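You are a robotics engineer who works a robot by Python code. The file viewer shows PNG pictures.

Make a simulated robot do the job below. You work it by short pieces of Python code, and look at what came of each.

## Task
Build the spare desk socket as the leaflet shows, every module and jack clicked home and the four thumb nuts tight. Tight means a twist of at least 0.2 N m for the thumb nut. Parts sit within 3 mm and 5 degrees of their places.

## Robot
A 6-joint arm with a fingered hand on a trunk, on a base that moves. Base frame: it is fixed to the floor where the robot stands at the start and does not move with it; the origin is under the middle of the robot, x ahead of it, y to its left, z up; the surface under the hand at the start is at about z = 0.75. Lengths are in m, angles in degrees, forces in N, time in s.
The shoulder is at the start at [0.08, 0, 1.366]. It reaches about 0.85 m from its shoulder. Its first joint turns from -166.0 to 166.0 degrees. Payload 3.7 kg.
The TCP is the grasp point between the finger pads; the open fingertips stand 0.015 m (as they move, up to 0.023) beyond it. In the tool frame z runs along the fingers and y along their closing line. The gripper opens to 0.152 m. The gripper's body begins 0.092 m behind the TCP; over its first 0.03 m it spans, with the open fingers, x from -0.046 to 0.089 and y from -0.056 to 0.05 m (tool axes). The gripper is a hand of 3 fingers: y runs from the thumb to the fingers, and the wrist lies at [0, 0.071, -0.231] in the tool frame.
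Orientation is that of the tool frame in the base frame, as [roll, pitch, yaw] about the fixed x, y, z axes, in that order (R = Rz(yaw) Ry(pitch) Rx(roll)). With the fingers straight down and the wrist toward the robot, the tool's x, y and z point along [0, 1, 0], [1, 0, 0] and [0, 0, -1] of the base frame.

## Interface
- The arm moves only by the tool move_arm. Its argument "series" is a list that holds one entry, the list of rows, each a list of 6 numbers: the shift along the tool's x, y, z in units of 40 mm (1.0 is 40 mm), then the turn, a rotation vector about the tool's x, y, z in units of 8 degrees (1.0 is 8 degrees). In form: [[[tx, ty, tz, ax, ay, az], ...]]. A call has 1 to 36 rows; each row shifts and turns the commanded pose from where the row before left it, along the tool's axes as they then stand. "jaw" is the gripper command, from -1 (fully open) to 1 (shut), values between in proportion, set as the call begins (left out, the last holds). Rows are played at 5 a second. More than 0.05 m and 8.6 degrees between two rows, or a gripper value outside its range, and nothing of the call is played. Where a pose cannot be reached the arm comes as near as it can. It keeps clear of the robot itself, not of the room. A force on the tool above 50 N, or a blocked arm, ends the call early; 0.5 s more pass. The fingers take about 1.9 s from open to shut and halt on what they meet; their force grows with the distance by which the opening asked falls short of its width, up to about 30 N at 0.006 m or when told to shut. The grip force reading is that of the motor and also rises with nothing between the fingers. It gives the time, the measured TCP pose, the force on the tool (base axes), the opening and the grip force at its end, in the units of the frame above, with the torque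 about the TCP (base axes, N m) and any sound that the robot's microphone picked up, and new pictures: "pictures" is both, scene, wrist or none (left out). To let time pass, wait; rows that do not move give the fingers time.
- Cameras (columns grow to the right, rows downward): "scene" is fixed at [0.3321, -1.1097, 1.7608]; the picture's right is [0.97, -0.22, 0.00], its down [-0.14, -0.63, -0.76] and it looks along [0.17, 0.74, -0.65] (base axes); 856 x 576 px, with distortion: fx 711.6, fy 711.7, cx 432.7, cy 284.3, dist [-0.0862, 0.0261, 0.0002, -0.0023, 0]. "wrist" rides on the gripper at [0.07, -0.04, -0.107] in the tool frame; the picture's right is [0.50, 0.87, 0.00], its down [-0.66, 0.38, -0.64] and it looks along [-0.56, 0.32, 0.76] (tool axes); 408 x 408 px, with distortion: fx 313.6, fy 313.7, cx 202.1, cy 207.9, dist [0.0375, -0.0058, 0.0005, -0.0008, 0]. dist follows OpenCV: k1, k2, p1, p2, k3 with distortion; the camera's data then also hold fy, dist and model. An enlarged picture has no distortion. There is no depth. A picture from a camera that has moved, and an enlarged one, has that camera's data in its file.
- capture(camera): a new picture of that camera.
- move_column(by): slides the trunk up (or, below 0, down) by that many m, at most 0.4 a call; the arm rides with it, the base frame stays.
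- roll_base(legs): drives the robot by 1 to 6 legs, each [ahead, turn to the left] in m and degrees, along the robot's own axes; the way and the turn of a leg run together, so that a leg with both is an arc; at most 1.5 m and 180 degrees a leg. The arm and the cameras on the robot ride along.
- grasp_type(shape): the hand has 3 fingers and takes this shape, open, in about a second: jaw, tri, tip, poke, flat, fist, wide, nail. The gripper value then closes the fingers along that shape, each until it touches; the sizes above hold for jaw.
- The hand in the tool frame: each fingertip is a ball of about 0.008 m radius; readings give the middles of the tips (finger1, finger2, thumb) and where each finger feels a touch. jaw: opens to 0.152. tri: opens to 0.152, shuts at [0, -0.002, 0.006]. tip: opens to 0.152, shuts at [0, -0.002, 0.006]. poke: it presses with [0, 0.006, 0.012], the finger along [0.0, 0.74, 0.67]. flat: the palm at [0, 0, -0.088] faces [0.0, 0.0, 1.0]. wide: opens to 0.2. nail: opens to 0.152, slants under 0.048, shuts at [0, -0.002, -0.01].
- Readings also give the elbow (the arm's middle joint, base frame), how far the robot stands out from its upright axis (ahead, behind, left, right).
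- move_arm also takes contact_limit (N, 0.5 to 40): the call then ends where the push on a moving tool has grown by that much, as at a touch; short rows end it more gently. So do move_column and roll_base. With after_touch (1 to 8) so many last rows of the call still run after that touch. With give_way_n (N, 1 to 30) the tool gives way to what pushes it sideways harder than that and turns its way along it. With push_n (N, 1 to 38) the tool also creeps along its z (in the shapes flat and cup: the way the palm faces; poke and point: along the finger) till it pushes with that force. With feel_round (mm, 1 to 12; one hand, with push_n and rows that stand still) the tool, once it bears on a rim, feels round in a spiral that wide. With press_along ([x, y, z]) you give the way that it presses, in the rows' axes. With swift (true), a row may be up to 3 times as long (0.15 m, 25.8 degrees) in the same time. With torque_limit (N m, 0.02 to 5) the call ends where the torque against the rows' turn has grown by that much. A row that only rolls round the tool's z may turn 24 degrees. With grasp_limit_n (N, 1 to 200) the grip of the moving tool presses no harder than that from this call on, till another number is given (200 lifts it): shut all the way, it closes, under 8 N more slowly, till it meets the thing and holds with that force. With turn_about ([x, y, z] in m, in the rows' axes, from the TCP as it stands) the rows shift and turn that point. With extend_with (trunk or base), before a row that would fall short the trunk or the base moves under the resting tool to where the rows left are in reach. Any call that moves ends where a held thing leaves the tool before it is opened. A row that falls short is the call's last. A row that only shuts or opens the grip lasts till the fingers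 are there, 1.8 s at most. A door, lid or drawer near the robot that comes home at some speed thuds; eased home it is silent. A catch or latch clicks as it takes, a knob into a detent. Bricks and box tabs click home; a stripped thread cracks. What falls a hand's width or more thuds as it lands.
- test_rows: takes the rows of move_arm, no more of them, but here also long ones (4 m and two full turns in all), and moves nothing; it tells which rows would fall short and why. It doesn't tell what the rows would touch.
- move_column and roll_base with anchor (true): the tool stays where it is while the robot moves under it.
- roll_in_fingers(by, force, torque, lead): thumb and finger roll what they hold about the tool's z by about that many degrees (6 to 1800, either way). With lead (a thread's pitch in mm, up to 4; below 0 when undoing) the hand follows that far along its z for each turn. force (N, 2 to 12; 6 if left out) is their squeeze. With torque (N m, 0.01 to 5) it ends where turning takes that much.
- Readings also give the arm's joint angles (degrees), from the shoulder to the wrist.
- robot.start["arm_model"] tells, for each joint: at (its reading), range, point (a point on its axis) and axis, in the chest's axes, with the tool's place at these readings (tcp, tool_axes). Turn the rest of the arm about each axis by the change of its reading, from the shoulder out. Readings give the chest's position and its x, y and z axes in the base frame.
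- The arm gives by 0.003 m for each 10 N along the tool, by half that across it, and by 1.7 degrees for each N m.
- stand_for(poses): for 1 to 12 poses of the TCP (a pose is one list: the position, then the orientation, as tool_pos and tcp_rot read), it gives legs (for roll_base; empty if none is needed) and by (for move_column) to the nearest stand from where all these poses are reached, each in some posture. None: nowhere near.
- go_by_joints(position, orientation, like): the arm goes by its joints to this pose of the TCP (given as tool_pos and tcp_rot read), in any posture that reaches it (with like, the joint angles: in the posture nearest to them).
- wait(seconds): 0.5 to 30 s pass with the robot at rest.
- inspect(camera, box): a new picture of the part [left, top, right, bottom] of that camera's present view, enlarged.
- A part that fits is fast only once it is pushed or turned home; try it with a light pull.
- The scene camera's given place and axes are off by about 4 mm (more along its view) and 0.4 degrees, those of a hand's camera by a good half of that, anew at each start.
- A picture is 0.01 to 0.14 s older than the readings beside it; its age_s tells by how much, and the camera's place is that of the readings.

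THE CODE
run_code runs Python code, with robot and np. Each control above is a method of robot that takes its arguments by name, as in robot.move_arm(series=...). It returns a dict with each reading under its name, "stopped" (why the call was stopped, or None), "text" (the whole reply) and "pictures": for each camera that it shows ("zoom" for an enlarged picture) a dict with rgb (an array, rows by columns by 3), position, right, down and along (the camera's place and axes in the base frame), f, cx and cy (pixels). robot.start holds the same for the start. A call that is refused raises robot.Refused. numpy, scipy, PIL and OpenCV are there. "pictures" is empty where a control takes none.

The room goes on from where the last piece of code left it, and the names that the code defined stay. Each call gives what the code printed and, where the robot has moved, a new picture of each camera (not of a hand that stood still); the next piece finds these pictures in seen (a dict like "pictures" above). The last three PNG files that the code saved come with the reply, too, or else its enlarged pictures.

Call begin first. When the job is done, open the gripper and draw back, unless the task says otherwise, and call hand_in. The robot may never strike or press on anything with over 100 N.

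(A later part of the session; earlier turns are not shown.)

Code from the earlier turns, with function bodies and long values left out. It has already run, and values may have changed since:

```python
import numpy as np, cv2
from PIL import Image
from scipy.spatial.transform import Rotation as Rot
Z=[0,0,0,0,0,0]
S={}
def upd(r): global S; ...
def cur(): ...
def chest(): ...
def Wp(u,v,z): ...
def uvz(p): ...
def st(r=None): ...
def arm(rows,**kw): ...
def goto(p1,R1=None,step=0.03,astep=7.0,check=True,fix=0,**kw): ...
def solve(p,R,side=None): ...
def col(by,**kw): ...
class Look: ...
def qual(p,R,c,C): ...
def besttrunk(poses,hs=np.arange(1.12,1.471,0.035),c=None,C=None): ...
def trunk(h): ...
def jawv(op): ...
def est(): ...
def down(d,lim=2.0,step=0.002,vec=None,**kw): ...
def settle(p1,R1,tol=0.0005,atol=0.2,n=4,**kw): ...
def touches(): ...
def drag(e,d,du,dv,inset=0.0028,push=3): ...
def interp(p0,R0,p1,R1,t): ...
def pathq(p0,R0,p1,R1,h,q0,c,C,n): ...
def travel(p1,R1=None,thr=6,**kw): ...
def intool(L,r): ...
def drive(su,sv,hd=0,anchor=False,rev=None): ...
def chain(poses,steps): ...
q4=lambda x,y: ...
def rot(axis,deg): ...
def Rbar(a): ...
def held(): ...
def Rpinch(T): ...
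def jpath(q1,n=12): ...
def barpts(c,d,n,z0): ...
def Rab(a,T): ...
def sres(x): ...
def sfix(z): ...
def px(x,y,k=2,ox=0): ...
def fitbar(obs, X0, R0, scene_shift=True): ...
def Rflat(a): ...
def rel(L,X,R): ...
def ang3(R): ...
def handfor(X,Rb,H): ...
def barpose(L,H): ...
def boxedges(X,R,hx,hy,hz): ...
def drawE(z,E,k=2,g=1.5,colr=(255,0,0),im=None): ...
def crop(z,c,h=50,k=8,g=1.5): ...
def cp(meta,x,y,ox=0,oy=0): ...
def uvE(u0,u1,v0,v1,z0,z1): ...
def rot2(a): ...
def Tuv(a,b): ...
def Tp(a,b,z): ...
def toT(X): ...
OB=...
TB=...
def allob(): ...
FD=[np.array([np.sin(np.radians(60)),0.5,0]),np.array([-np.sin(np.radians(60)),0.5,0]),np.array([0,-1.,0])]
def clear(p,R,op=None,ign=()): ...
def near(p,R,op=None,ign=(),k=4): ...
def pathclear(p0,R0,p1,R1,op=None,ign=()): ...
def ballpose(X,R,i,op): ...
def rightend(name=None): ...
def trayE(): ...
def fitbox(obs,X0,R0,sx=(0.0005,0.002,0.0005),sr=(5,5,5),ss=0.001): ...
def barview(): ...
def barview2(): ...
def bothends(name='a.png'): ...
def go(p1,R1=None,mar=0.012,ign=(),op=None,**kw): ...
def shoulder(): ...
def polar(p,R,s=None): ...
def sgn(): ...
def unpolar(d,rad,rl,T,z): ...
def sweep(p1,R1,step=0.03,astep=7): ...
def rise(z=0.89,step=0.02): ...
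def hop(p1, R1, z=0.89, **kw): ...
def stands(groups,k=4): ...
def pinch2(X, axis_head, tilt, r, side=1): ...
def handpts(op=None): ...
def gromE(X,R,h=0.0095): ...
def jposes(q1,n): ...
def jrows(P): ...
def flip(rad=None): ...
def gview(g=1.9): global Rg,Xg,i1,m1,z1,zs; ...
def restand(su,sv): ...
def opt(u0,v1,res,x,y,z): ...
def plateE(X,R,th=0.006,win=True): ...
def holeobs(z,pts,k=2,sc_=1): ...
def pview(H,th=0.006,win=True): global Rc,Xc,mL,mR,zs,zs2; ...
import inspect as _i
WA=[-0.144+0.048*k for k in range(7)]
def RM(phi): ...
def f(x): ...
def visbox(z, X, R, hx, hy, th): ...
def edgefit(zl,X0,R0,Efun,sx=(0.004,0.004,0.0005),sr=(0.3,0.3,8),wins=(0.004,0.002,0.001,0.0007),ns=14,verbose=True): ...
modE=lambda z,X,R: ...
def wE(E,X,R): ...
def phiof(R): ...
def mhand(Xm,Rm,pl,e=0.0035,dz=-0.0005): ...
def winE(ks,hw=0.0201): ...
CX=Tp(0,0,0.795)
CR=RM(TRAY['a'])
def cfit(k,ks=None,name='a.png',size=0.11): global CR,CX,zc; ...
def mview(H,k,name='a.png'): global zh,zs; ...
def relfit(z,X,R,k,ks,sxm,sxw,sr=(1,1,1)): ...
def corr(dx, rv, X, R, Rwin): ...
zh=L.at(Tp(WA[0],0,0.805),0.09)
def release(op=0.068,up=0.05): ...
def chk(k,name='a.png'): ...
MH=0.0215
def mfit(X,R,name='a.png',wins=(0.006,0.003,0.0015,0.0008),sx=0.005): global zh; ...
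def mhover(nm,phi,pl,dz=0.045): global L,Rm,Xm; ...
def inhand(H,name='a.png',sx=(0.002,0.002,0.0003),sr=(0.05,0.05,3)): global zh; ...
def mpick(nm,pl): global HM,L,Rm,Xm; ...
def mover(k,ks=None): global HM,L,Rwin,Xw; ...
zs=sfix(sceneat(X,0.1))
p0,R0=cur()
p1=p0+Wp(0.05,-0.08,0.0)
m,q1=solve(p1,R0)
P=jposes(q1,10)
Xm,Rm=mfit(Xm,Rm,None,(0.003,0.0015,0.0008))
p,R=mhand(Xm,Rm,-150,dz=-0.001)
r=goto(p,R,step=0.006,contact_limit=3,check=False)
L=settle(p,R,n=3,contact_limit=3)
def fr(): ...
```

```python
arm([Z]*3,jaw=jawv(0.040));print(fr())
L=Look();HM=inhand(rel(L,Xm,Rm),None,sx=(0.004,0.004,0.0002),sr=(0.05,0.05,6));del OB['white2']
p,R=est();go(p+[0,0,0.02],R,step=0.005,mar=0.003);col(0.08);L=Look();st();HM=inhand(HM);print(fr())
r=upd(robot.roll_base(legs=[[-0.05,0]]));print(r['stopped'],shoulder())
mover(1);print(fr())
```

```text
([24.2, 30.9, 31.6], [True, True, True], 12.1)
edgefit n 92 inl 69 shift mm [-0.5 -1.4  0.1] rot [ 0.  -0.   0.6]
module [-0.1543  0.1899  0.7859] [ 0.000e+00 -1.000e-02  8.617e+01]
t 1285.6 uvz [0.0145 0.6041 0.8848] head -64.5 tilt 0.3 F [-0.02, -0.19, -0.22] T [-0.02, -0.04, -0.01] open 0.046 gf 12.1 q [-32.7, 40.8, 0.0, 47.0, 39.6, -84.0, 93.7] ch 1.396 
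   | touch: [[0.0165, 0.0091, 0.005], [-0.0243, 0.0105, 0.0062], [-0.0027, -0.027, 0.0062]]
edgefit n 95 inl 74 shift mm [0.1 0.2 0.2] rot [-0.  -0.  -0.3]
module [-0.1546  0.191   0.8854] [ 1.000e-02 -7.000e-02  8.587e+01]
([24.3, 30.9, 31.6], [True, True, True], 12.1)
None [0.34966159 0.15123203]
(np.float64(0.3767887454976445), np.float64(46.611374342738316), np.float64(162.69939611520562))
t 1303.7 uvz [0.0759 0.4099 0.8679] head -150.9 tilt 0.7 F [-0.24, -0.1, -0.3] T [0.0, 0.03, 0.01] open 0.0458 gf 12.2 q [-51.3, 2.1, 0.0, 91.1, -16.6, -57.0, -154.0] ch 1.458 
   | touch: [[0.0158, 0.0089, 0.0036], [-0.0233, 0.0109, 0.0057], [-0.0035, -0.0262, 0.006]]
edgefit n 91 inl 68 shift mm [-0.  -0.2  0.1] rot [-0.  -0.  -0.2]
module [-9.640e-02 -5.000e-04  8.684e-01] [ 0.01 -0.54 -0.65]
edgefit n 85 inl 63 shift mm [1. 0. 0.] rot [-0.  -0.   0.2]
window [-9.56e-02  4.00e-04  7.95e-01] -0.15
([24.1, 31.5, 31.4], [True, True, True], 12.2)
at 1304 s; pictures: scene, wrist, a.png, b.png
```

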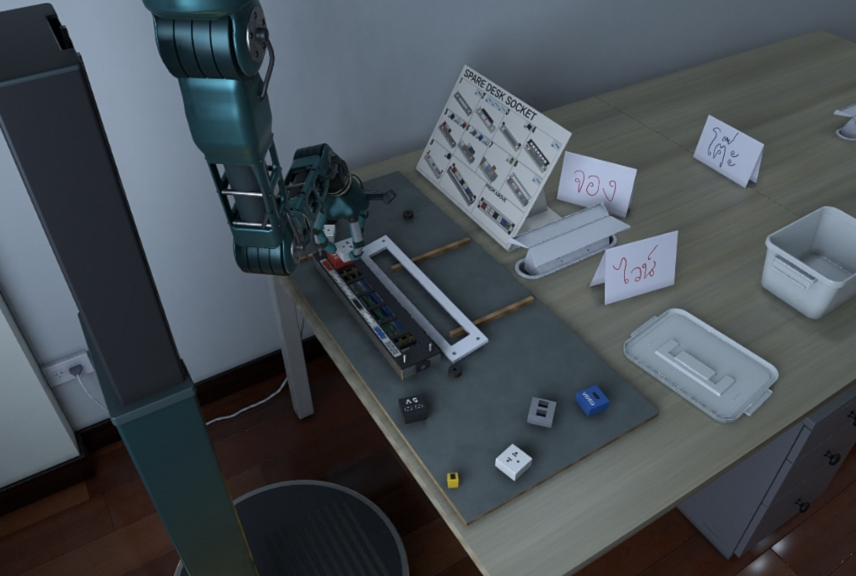

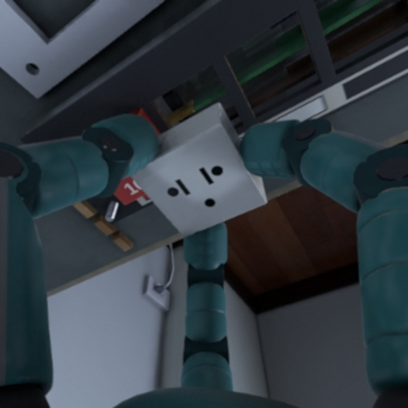

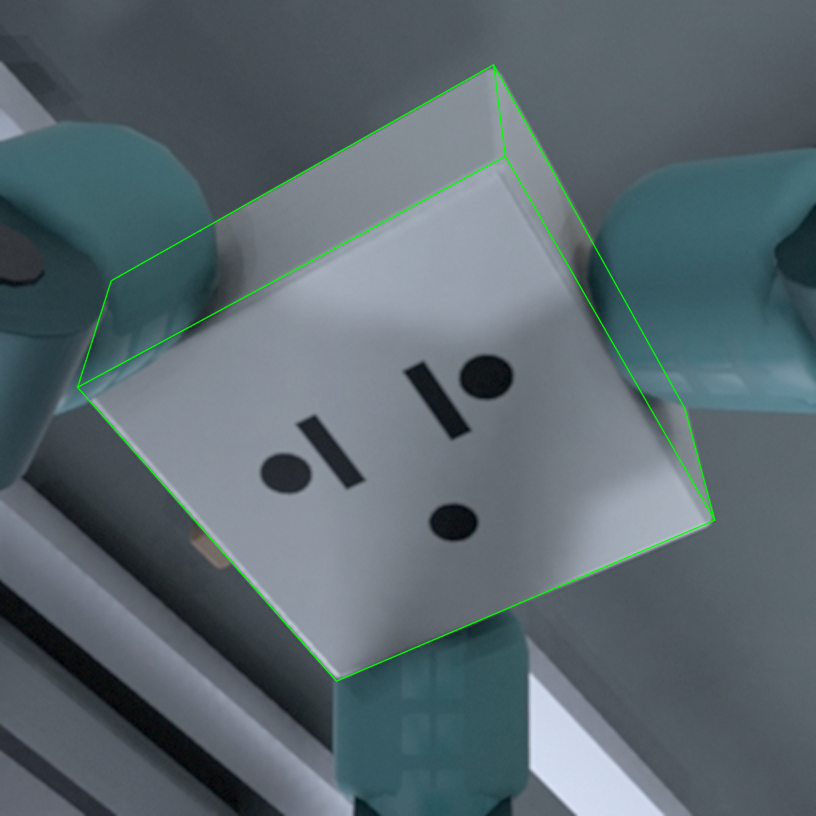

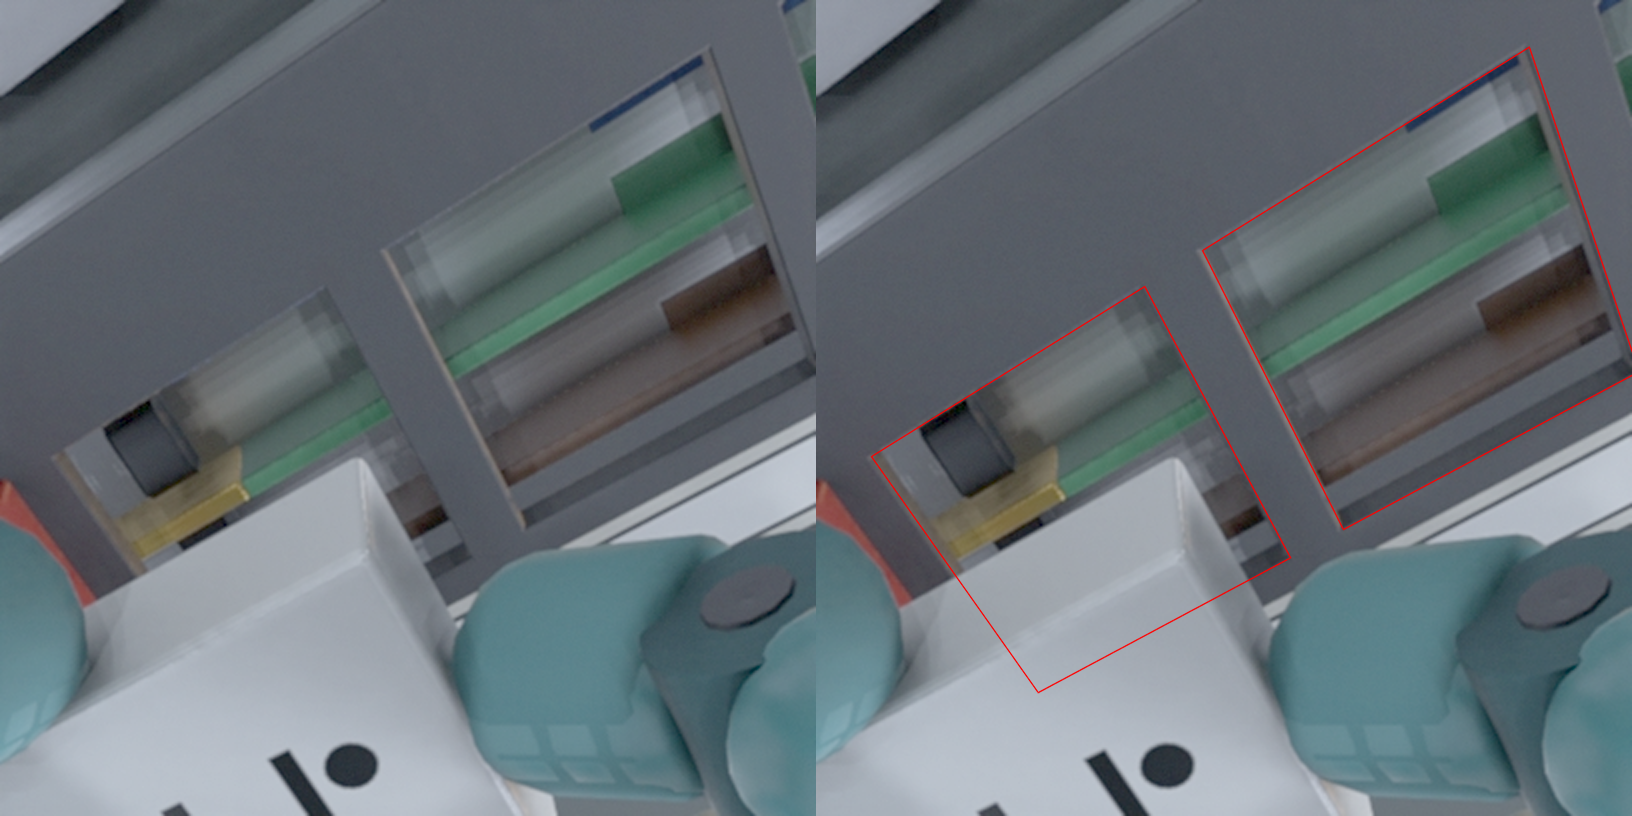

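```python
def mlow(k,ks,dx=(0,0)):
    global L,HM,CX
    CX=CX+CR@[dx[0]/1000,dx[1]/1000,0]
    p,R=handfor(CX+CR@[WA[k],0,0.019+0.010],CR,HM);print(near(p,R));assert near(p,R)[0][1]>2
    r=goto(p,R,step=0.008,check=False,contact_limit=3);assert not r['stopped'];L=settle(p,R,tol=0.0004,contact_limit=3);st()
    HM=inhand(HM,None);mview(HM,k)
    X,R=barpose(L,HM);zc=L.at(CX+CR@[np.mean([WA[j] for j in ks+[k]]),0.005,0],0.15)
    global MH
    MH=0.0212
    a=relfit([zh,zc],X,R,k,ks,(0.003,)*3,(0.003,)*3,sr=(0.1,0.1,1)) if ks else None
    b=relfit([zs,zs],X+[0,0,0.001],R,k,[k]+ks[:1],(0.003,0.003,0.0003),(0.003,0.003,0.0001));MH=0.0215
    if ks: Image.fromarray(drawE(zc,wE(winE([k]+ks),a[2]-a[3]@[WA[k],0,0],a[3])+wE(modE(zc,a[0],a[1]),a[0],a[1]),2,2)).save('b.png')
    return a,b
fa,fb=mlow(1,[2,3],(-0.4,0))
```

```text
[('m0', 6.2), ('carrier', 11.9), ('t_far', 19.7), ('t_near', 21.0)]
settle 3 err uvz mm [ 0.7 -0.3  1. ] rot [-0.17  0.19  0.  ]
t 1310.7 uvz [0.076  0.4106 0.8221] head -150.2 tilt 0.3 F [0.08, 0.01, -0.15] T [0.0, 0.03, 0.01] open 0.0461 gf 12.2 q [-50.9, 3.4, 0.0, 79.5, -18.4, -46.6, -151.0] ch 1.458 
   | touch: [[0.0166, 0.0089, 0.0033], [-0.025, 0.0108, 0.0061], [-0.003, -0.0261, 0.006]]
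edgefit n 93 inl 66 shift mm [-0.1  0.1  0.1] rot [-0. -0. -0.]
module [-9.68e-02  8.00e-04  8.23e-01] [ 0.17 -0.2  -0.2 ]
module vs window mm [-0.8  0.4 28. ] rot [ 0.2 -0.2 -0. ]
edgefit n 92 inl 69 shift mm [0.5 0.8 1.4] rot [-0. -0.  0.]
edgefit n 59 inl 48 shift mm [ 0.6 -1.1 -1.4] rot [-0. -0. -0.]
rel mm [-1.   2.3 30.8] [ 0.2 -0.2 -0. ]
edgefit n 80 inl 51 shift mm [-0.1 -0.4  0. ] rot [-0.1  0.3  0.6]
edgefit n 81 inl 66 shift mm [-0.3 -0.7  0. ] rot [-0. -0.  0.]
rel mm [-0.7  0.7 29. ] [0.1 0.1 0.5]
at 1311 s; pictures: scene, wrist, a.png, b.png
```

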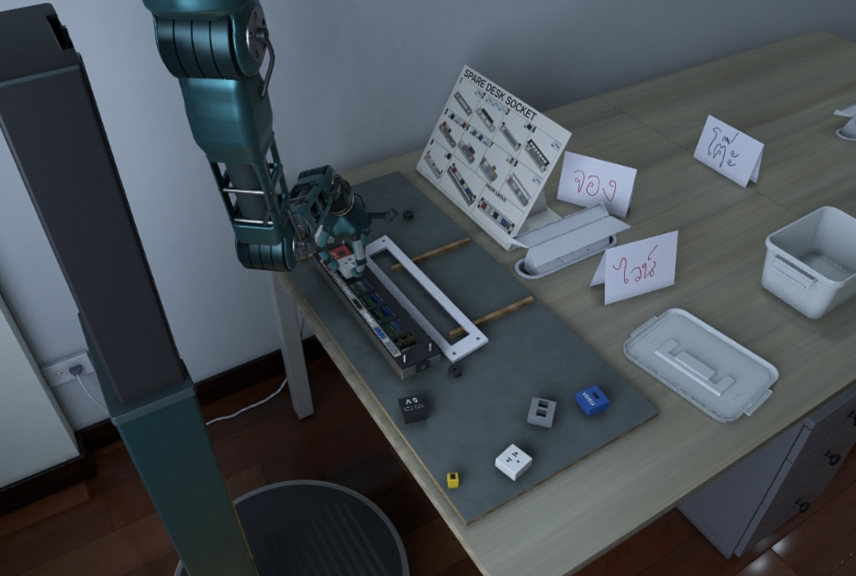

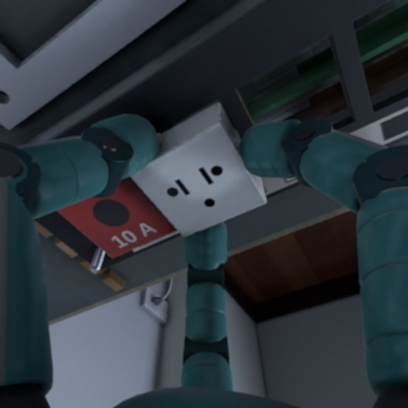

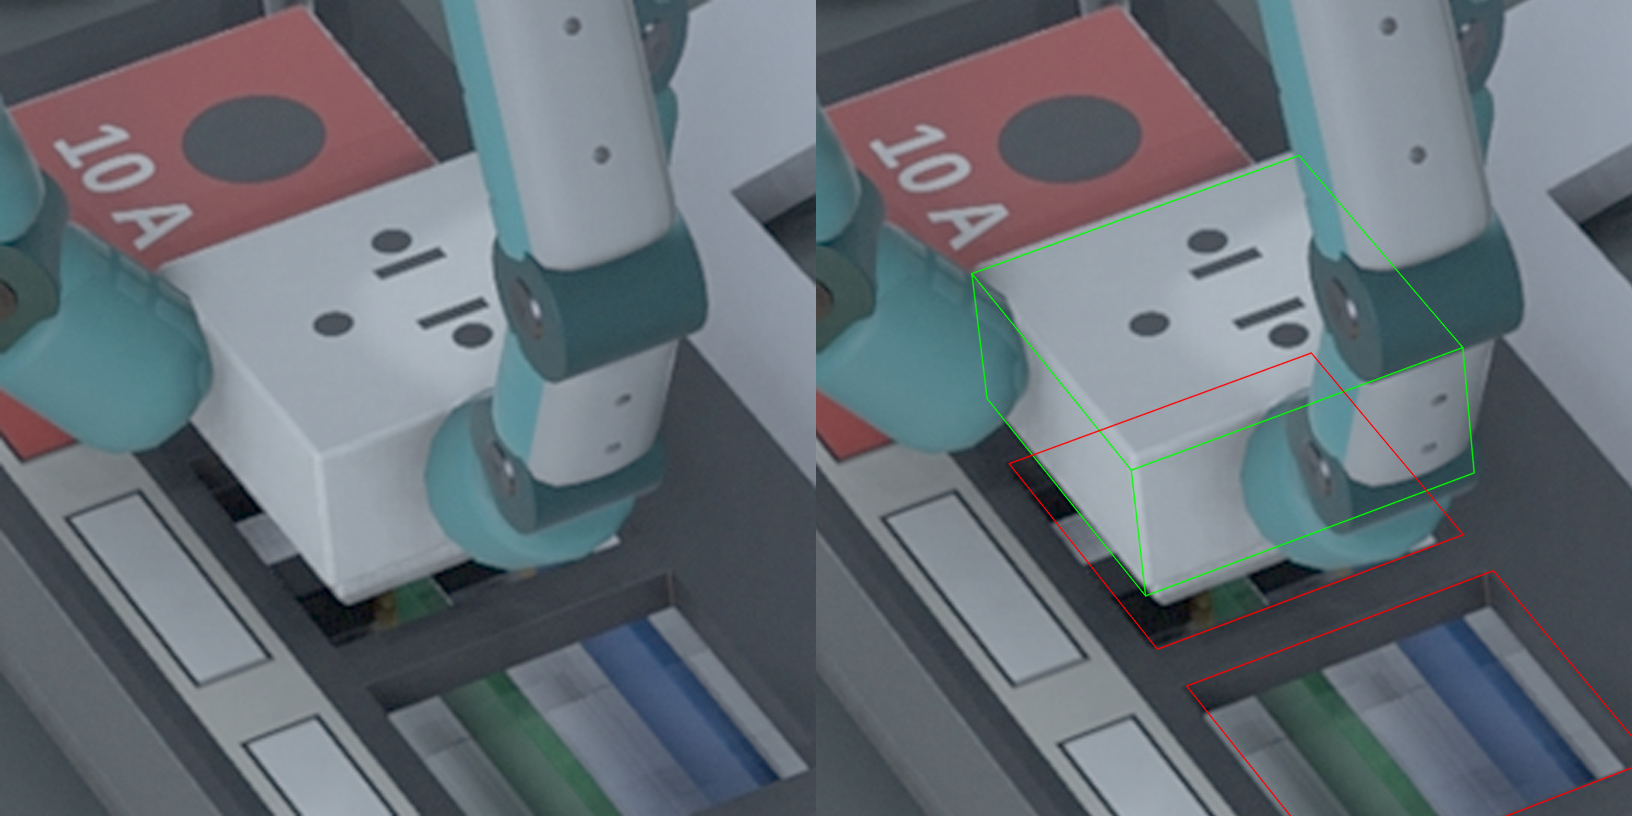

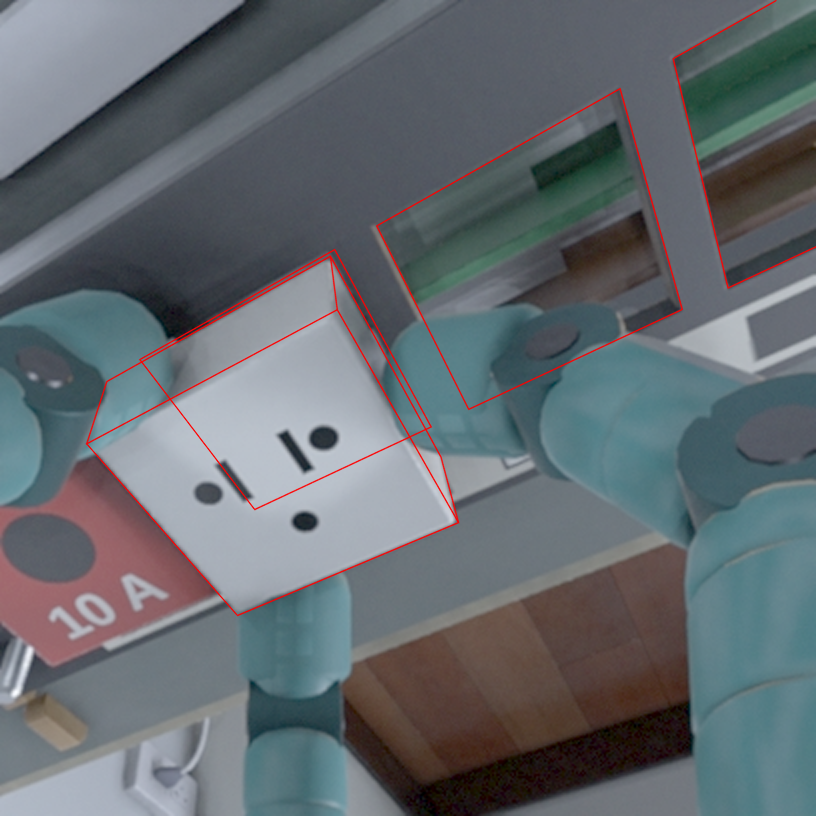

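```python
def mins(k,dx,rv=(0,0,0)):
    global L
    X,R=barpose(L,HM);p,R=corr([dx[0],dx[1],0],rv,X,R,CR);L=settle(p,R,tol=0.0003,n=3,contact_limit=3)
    z0=L.p[2];r=down(0.0135,4.0,0.001);st();t=r['text'];print('went',(z0-est()[0][2])*1000)
    if (z0-est()[0][2])>0.006:
        r=down(0.004,8.0,0.0007);st();t+=r['text'];print('went',(z0-est()[0][2])*1000)
    if 'snap' in t:
        release();L=Look();TB['m%d'%k]=(WA[k],0,0,0.0213,0.0213,0.814);chk(k)
    else:
        print('NO SNAP');L=Look();mview(HM,k)
mins(1,(-0.8,0.8))
```

```text
settle 2 err uvz mm [ 0.9 -0.  -0.2] rot [-0.01 -0.01 -0.07]
t 1317.1 uvz [0.0765 0.4099 0.8142] head -150.2 tilt 0.2 F [0.5, -1.1, 1.6] T [0.05, 0.01, 0.01] open 0.0463 gf 12.0 q [-51.1, 3.5, 0.0, 77.3, -19.2, -44.6, -149.8] ch 1.458 STOP:stopped in row 13: the force on the tool changed by as much as was asked; the commanded pose now lies on the row's line, as far along as the tool got
   | touch: [[0.0157, 0.0083, 0.0038], [-0.0236, 0.0113, 0.005], [-0.0039, -0.0255, 0.0053]]
   | heard: snap
   | stopped in row 13: the force on the tool changed by as much as was asked; the commanded pose now lies on the row's line, as far along as the tool got
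went 8.80815519260858
t 1319.0 uvz [0.0759 0.4076 0.8135] head -150.2 tilt 0.1 F [0.6, -1.0, 2.0] T [0.04, 0.0, 0.02] open 0.0462 gf 12.0 q [-51.2, 3.6, 0.0, 77.2, -19.3, -44.6, -149.6] ch 1.458 STOP:stopped in row 6: the force on the tool changed by as much as was asked; the commanded pose now lies on the row's line, as far along as the tool got
   | touch: [[0.016, 0.0086, 0.004], [-0.0235, 0.0119, 0.0041], [-0.0032, -0.0267, 0.0063]]
   | stopped in row 6: the force on the tool changed by as much as was asked; the commanded pose now lies on the row's line, as far along as the tool got
went 9.137425814526146
t 1321.3 uvz [0.0744 0.409  0.8121] head -150.2 tilt 0.3 F [0.14, -0.17, 0.48] T [0.02, 0.0, 0.03] open 0.0683 gf 0.0 q [-51.3, 3.7, 0.0, 76.9, -19.4, -44.5, -149.5] ch 1.458 
edgefit n 98 inl 86 shift mm [ 0.4 -1.6  0.9] rot [2.4 0.4 0.1]
seated [-0.0956 -0.0012  0.8149] [ 2.45  0.44 -0.02]
at 1324 s; pictures: scene, wrist, a.png
```

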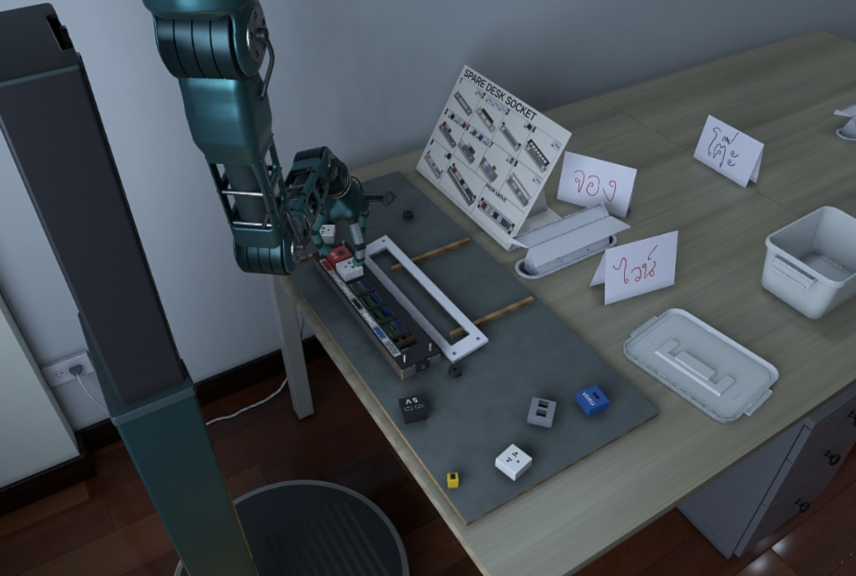

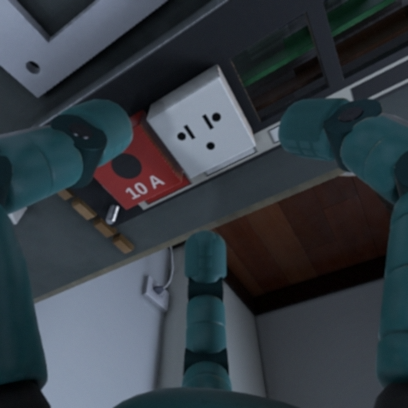

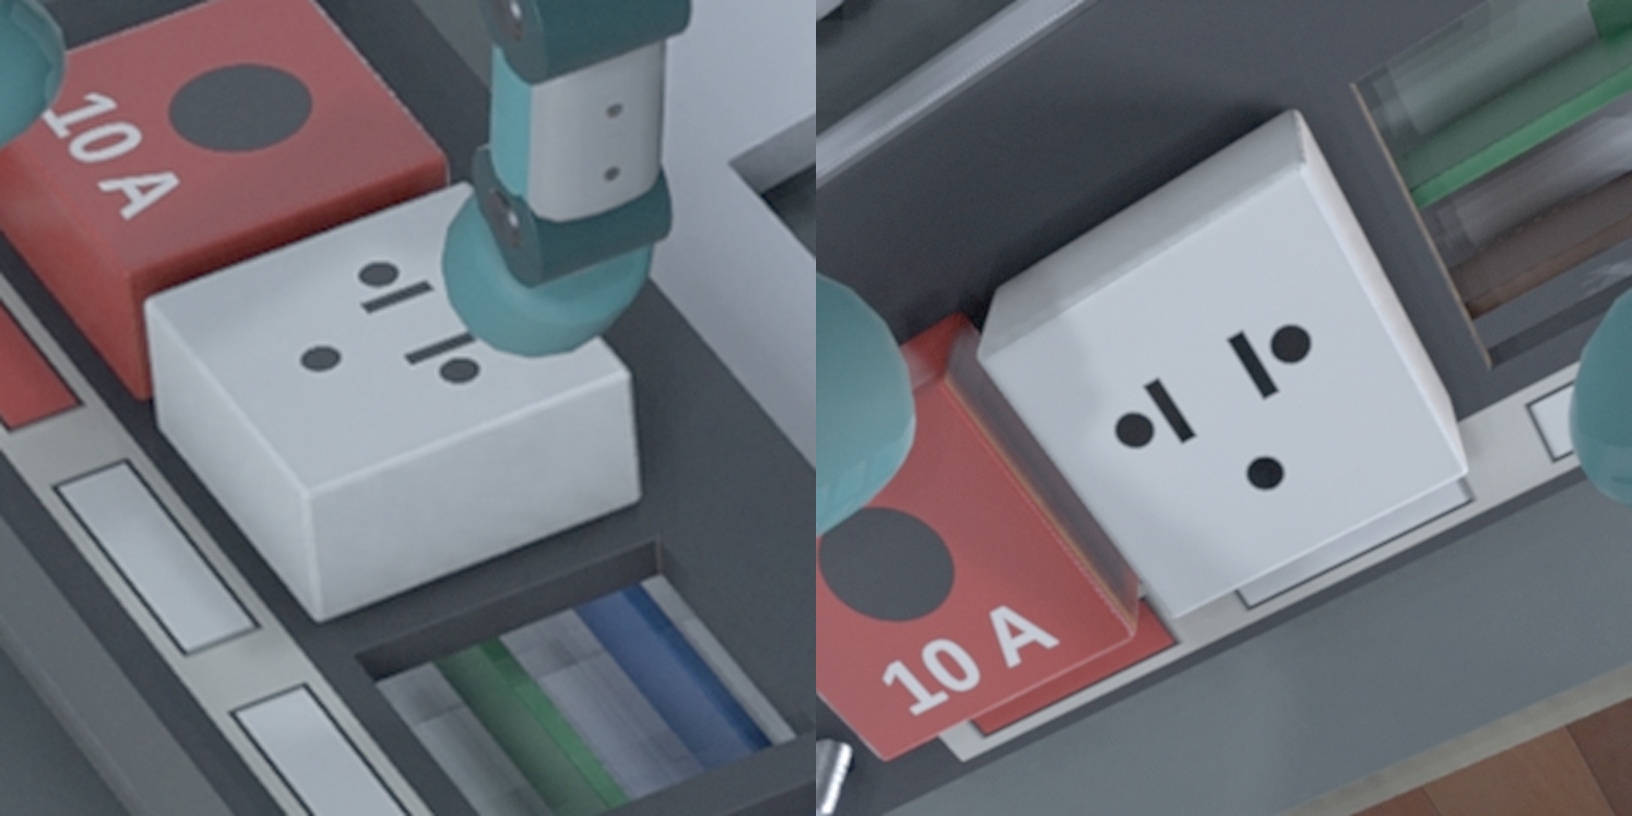

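```python
def mpick(nm,pl):
    global L,Xm,Rm,HM
    p,R=mhand(Xm,Rm,pl,dz=-0.001);print(near(p,R,0.076,ign=[nm]));assert near(p,R,0.076,ign=[nm])[0][1]>3
    h,sc_=besttrunk([(p,R),(p+[0,0,0.03],R)]);print(h,sc_)
    if qual(p,R,*chest())[0]<min(15,max(sc_)-4): trunk(h)
    go(p+[0,0,0.022],R,ign=[nm],mar=0.003);L=Look();Xm,Rm=mfit(Xm,Rm,None,(0.003,0.0015,0.0008));p,R=mhand(Xm,Rm,pl,dz=-0.001)
    r=goto(p,R,step=0.006,contact_limit=3,check=False);assert not r['stopped'];L=settle(p,R,n=3,contact_limit=3);assert np.linalg.norm(L.p-p)<0.002
    for op in(0.058,0.052,0.048,0.044,0.040):
        arm([Z]*3,jaw=jawv(op),grasp_limit_n=12);print(op,fr())
    assert all(fr()[1]) and min(fr()[0])>19
    L=Look();HM=inhand(rel(L,Xm,Rm),None,sx=(0.004,0.004,0.0002),sr=(0.05,0.05,6));del OB[nm]
    p,R=est();go(p+[0,0,0.02],R,step=0.005,mar=0.003);go(p+[0,0,0.10],R,step=0.02,mar=0.003)
    L=Look();st();HM=inhand(HM)
restand(-0.03,0.08);print(shoulder())
mhover('white1',150,90)
```

```text
legs [[0.0, 90.59], [0.377, 0.0], [0.0, -90.14]] shoulder [-0.023  0.087] hd 0.2 None
[-0.02285582  0.08681877]
(np.float64(0.35577673214400496), np.float64(14.183489737883583), np.float64(-134.18348973788358)) [('nut2', 0.6), ('mat', 9.4), ('table', 19.9), ('carrier', 20.8)]
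t 1357.7 uvz [-0.111   0.4307  0.8303] head -120.2 tilt 0.2 F [0.18, -0.04, 0.32] T [0.0, -0.02, -0.02] open 0.0759 gf 0.1 q [-4.5, 2.8, 0.0, 82.0, 35.7, -64.0, 115.1] ch 1.459 
edgefit n 100 inl 74 shift mm [-0.1 -1.3  0. ] rot [-0.  -0.  -0.5]
module [-0.1063  0.4311  0.7857] 149.5
at 1358 s; pictures: scene, wrist, a.png
```

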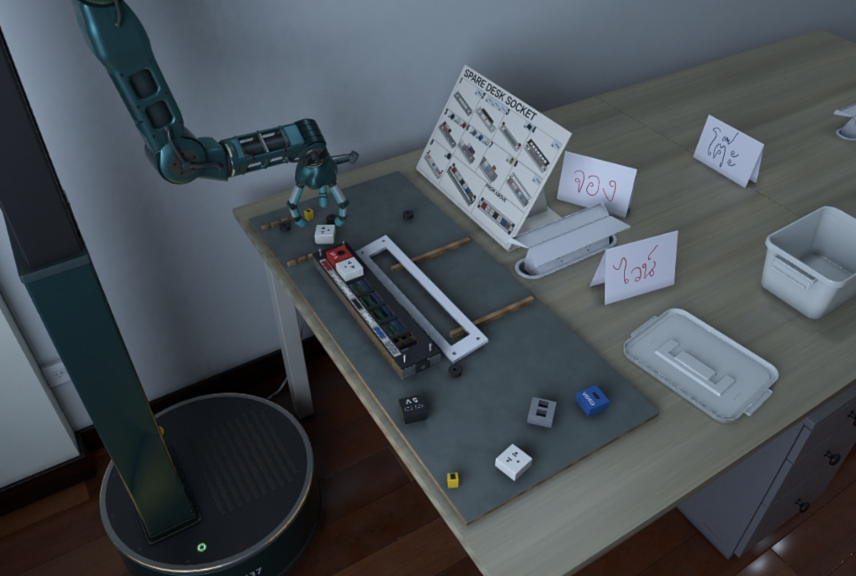

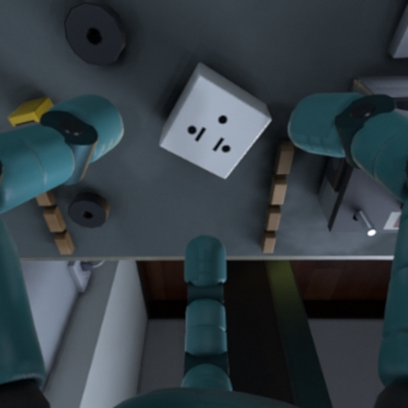

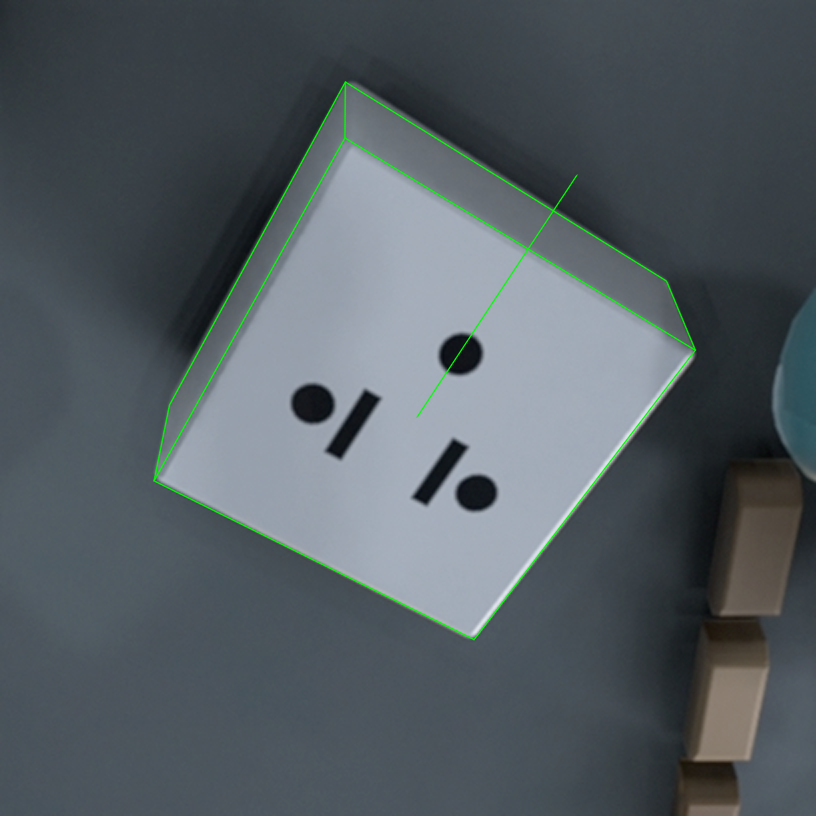

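```python
L.ortho(-0.23,-0.07,0.34,0.50,0.7755,0.0002,'a.png');
OB['nut2']=(-0.1605,0.4745,60,0.013,0.013,0.776)
p,R=mhand(Xm,Rm,90,dz=-0.001);print(near(p,R,0.066,ign=[]),[np.round(uvz(p+R@(d*0.041)),4) for d in FD])
```

```text
[('white1', 0.9), ('nut2', 2.0), ('mat', 8.9), ('table', 19.4)] [array([-0.0736,  0.4531,  0.7847]), array([-0.1097,  0.3919,  0.7847]), array([-0.1446,  0.4537,  0.7847])]
at 1358 s; pictures: a.png
```

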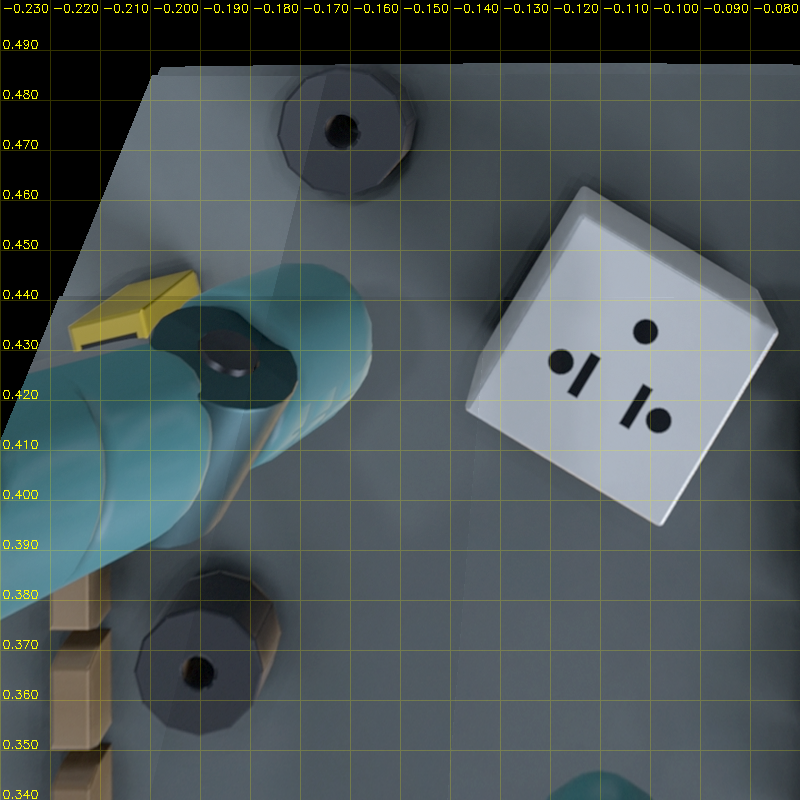

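```python
OB['nut2']=(-0.1615,0.4735,45,0.0115,0.0115,0.776);OB['nut1']=(-0.1905,0.3655,0,0.012,0.012,0.776)
def mpick(nm,pl,op0=0.076):
    global L,Xm,Rm,HM
    p,R=mhand(Xm,Rm,pl,dz=-0.001);print(near(p,R,op0,ign=[nm]));assert near(p,R,op0,ign=[nm])[0][1]>3
    h,sc_=besttrunk([(p,R),(p+[0,0,0.03],R)]);print(h,sc_)
    if qual(p,R,*chest())[0]<min(15,max(sc_)-4): trunk(h)
    if abs(S['opening']-op0)>0.003: arm([Z]*3,jaw=jawv(op0))
    go(p+[0,0,0.022],R,ign=[nm],mar=0.003);L=Look();Xm,Rm=mfit(Xm,Rm,None,(0.003,0.0015,0.0008));p,R=mhand(Xm,Rm,pl,dz=-0.001)
    L=settle(p+[0,0,0.02],R,n=3)
    r=goto(p,R,step=0.005,contact_limit=2,check=False);assert not r['stopped'];L=settle(p,R,n=3,contact_limit=3);assert np.linalg.norm(L.p-p)<0.002
    for op in(0.058,0.052,0.048,0.044,0.040):
        arm([Z]*3,jaw=jawv(op),grasp_limit_n=12);print(op,fr())
    assert all(fr()[1]) and min(fr()[0])>19
    L=Look();HM=inhand(rel(L,Xm,Rm),None,sx=(0.004,0.004,0.0002),sr=(0.05,0.05,6));del OB[nm]
    p,R=est();go(p+[0,0,0.02],R,step=0.005,mar=0.003);go(p+[0,0,0.10],R,step=0.02,mar=0.003)
    L=Look();st();HM=inhand(HM)
mpick('white1',90,0.065);mover(2)
```

```text
[('nut2', 5.1), ('mat', 8.9), ('table', 19.4), ('carrier', 23.8)]
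1.4349999999999994 [-1.0, -1.0, 5.0, 11.0, 17.0, 24.0, 30.0, 37.0, 43.0, 50.0, 44.0]
edgefit n 100 inl 75 shift mm [-0.   0.1  0. ] rot [-0. -0. -0.]
module [-0.1063  0.431   0.7857] 149.5
settle 2 err uvz mm [ 0.4  0.6 -1. ] rot [-0.11  0.09  0.32]
settle 2 err uvz mm [-0.5  1.3 -1.3] rot [ 0.4  -0.19  0.26]
0.058 ([36.5, 36.9, 37.0], [False, False, False], 0.1)
0.052 ([34.7, 34.7, 34.1], [False, False, False], 0.0)
0.048 ([34.4, 33.7, 32.7], [True, True, False], 0.1)
0.044 ([31.5, 31.2, 27.3], [True, True, True], 11.8)
0.04 ([31.5, 31.2, 27.3], [True, True, True], 11.7)
edgefit n 97 inl 62 shift mm [1.1 2.3 0.3] rot [ 0.  -0.  -1.8]
module [-0.2774  0.0197  0.786 ] [  0.    -0.   147.72]
t 1376.4 uvz [-0.1094  0.4319  0.8843] head -120.8 tilt 0.5 F [0.23, -0.03, -0.35] T [0.0, 0.01, 0.01] open 0.0468 gf 12.1 q [-4.0, 1.9, 0.0, 95.0, 33.2, -74.3, 122.7] ch 1.460 
   | touch: [[0.0216, 0.0152, 0.005], [-0.0201, 0.0158, 0.0059], [-0.0002, -0.0208, 0.005]]
edgefit n 95 inl 68 shift mm [ 0.1 -0.1  0.3] rot [ 0. -0.  0.]
module [-0.2774  0.0196  0.8857] [1.0000e-02 3.0000e-02 1.4772e+02]
(np.float64(0.35278889331115215), np.float64(-24.278014689497766), np.float64(115.59201680894904))
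t 1389.2 uvz [0.1234 0.4085 0.8681] head 91.4 tilt 0.1 F [-0.26, 0.0, -0.54] T [0.02, 0.0, -0.04] open 0.0462 gf 11.7 q [13.7, 5.0, 0.0, 87.5, -38.9, -82.6, -102.7] ch 1.459 
   | touch: [[0.0225, 0.0161, 0.0047], [-0.0208, 0.0156, 0.005], [0.0, -0.0202, 0.0051]]
edgefit n 93 inl 67 shift mm [ 0.1 -0.6  0.3] rot [-0.   0.   0.6]
module [-4.73e-02 -4.00e-04  8.69e-01] [-0.43 -0.14  0.45]
edgefit n 84 inl 55 shift mm [-0.1  1.4  0. ] rot [-0.  0. -0.]
window [-0.0481  0.0018  0.795 ] -0.17
at 1389 s; pictures: scene, wrist, a.png, b.png
```

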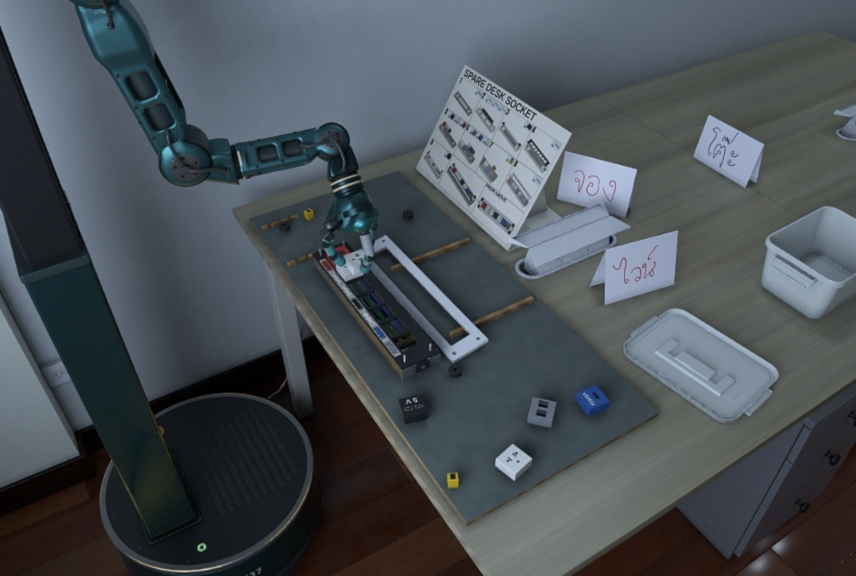

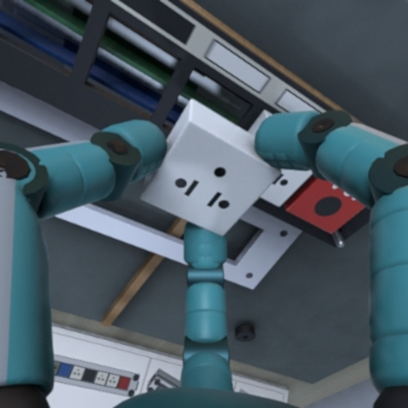

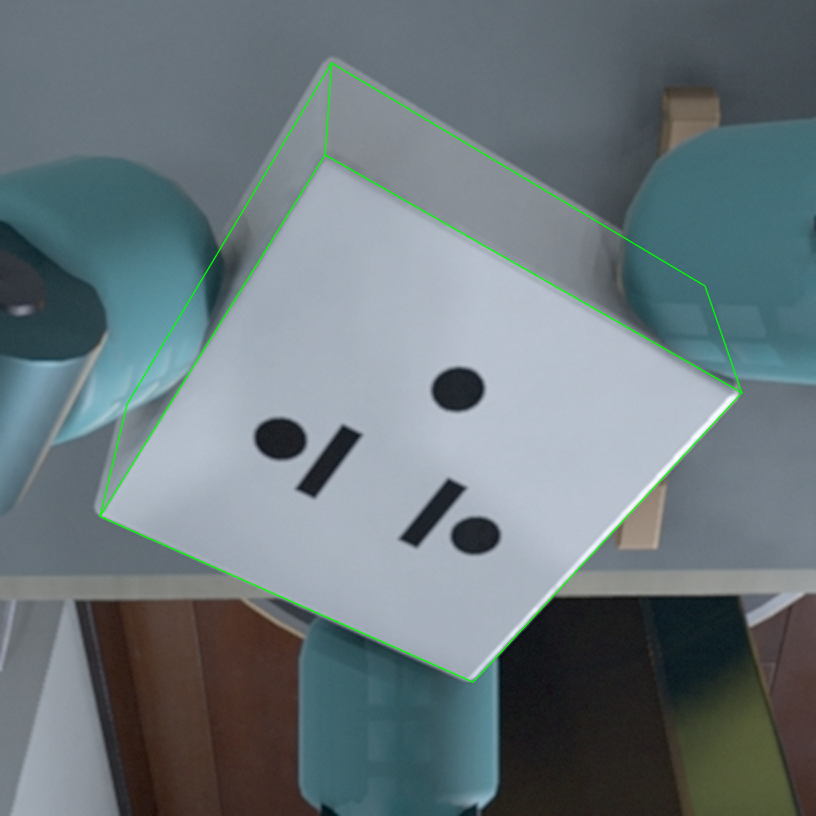

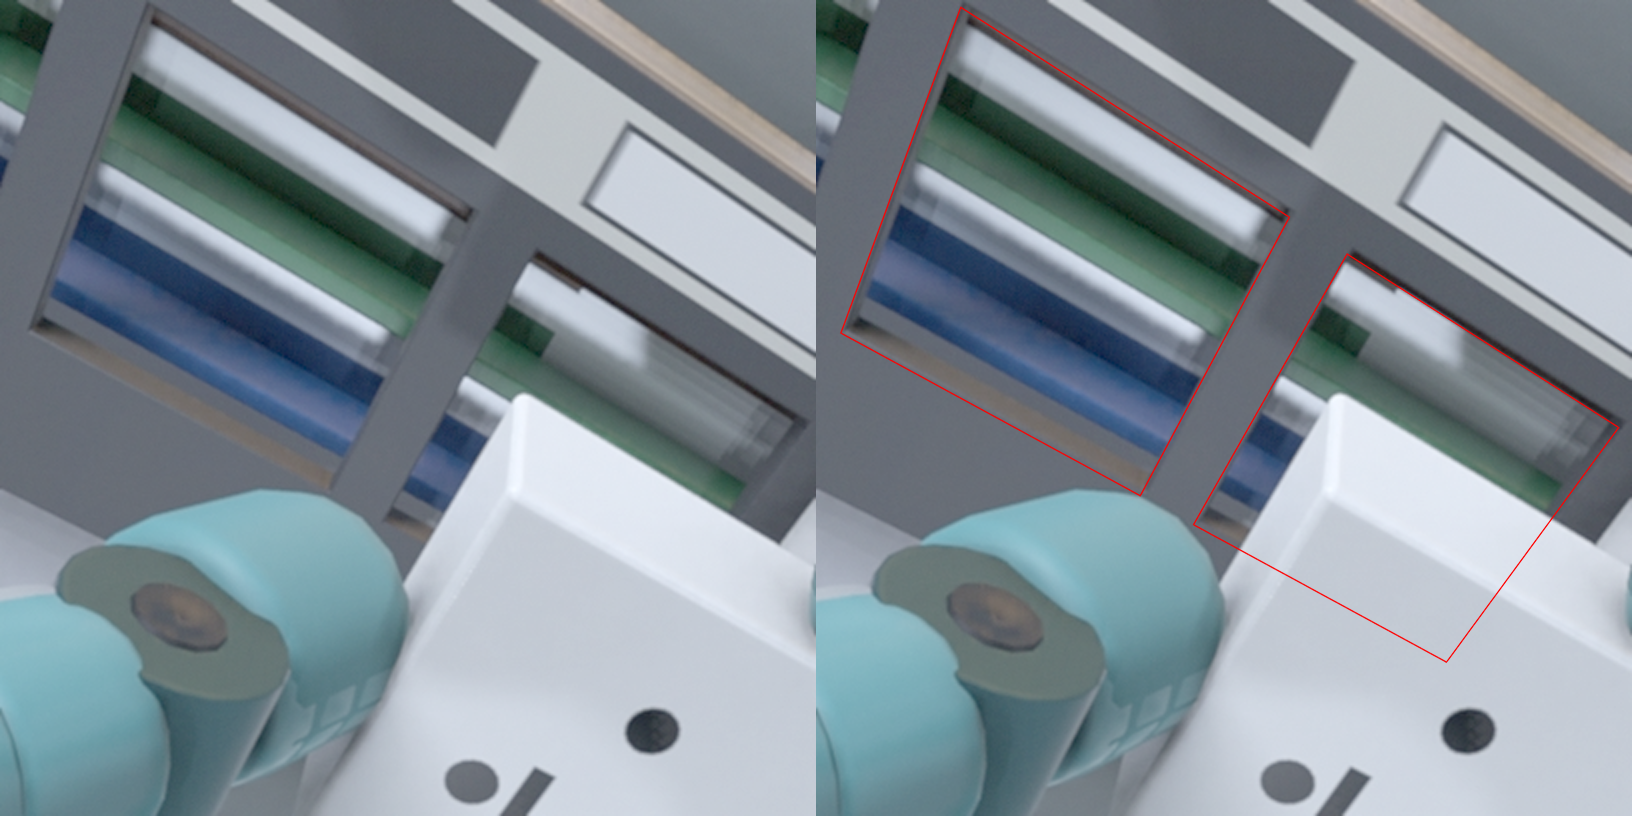

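```python
fa,fb=mlow(2,[3,4],(-0.1,-0.8))
```

```text
[('m1', 4.2), ('carrier', 13.0), ('t_far', 21.0), ('t_near', 21.5)]
settle 3 err uvz mm [-0.1 -0.  -1.6] rot [ 0.05  0.38 -0.13]
t 1396.2 uvz [0.1217 0.4097 0.8254] head 90.7 tilt 0.4 F [-0.31, -0.02, -0.11] T [0.01, 0.0, -0.02] open 0.046 gf 11.9 q [13.4, 6.5, 0.0, 76.0, -40.5, -75.1, -95.4] ch 1.459 
   | touch: [[0.0226, 0.0164, 0.0054], [-0.021, 0.0156, 0.0048], [0.0004, -0.0212, 0.0053]]
edgefit n 95 inl 72 shift mm [ 0.1 -0.2  0.3] rot [ 0.   0.  -0.1]
module [-4.810e-02  8.000e-04  8.259e-01] [-0.05 -0.37 -0.14]
module vs window mm [ 0.1 -0.2 30.9] rot [-0.  -0.4  0. ]
edgefit n 94 inl 72 shift mm [ 0.6 -0.9  1.7] rot [-0.  0.  0.]
edgefit n 61 inl 56 shift mm [ 0.3  0.4 -1.7] rot [-0.   0.   0.2]
rel mm [ 0.4 -1.5 34.3] [-0.  -0.3 -0.1]
edgefit n 84 inl 60 shift mm [ 0.4 -2.3  0. ] rot [-1.   0.9  0.9]
edgefit n 76 inl 64 shift mm [-0.6  1.7  0. ] rot [ 0.   0.  -0.4]
rel mm [ 1.2 -4.2 31.9] [-1.   0.5  1.4]
at 1396 s; pictures: scene, wrist, a.png, b.png
```

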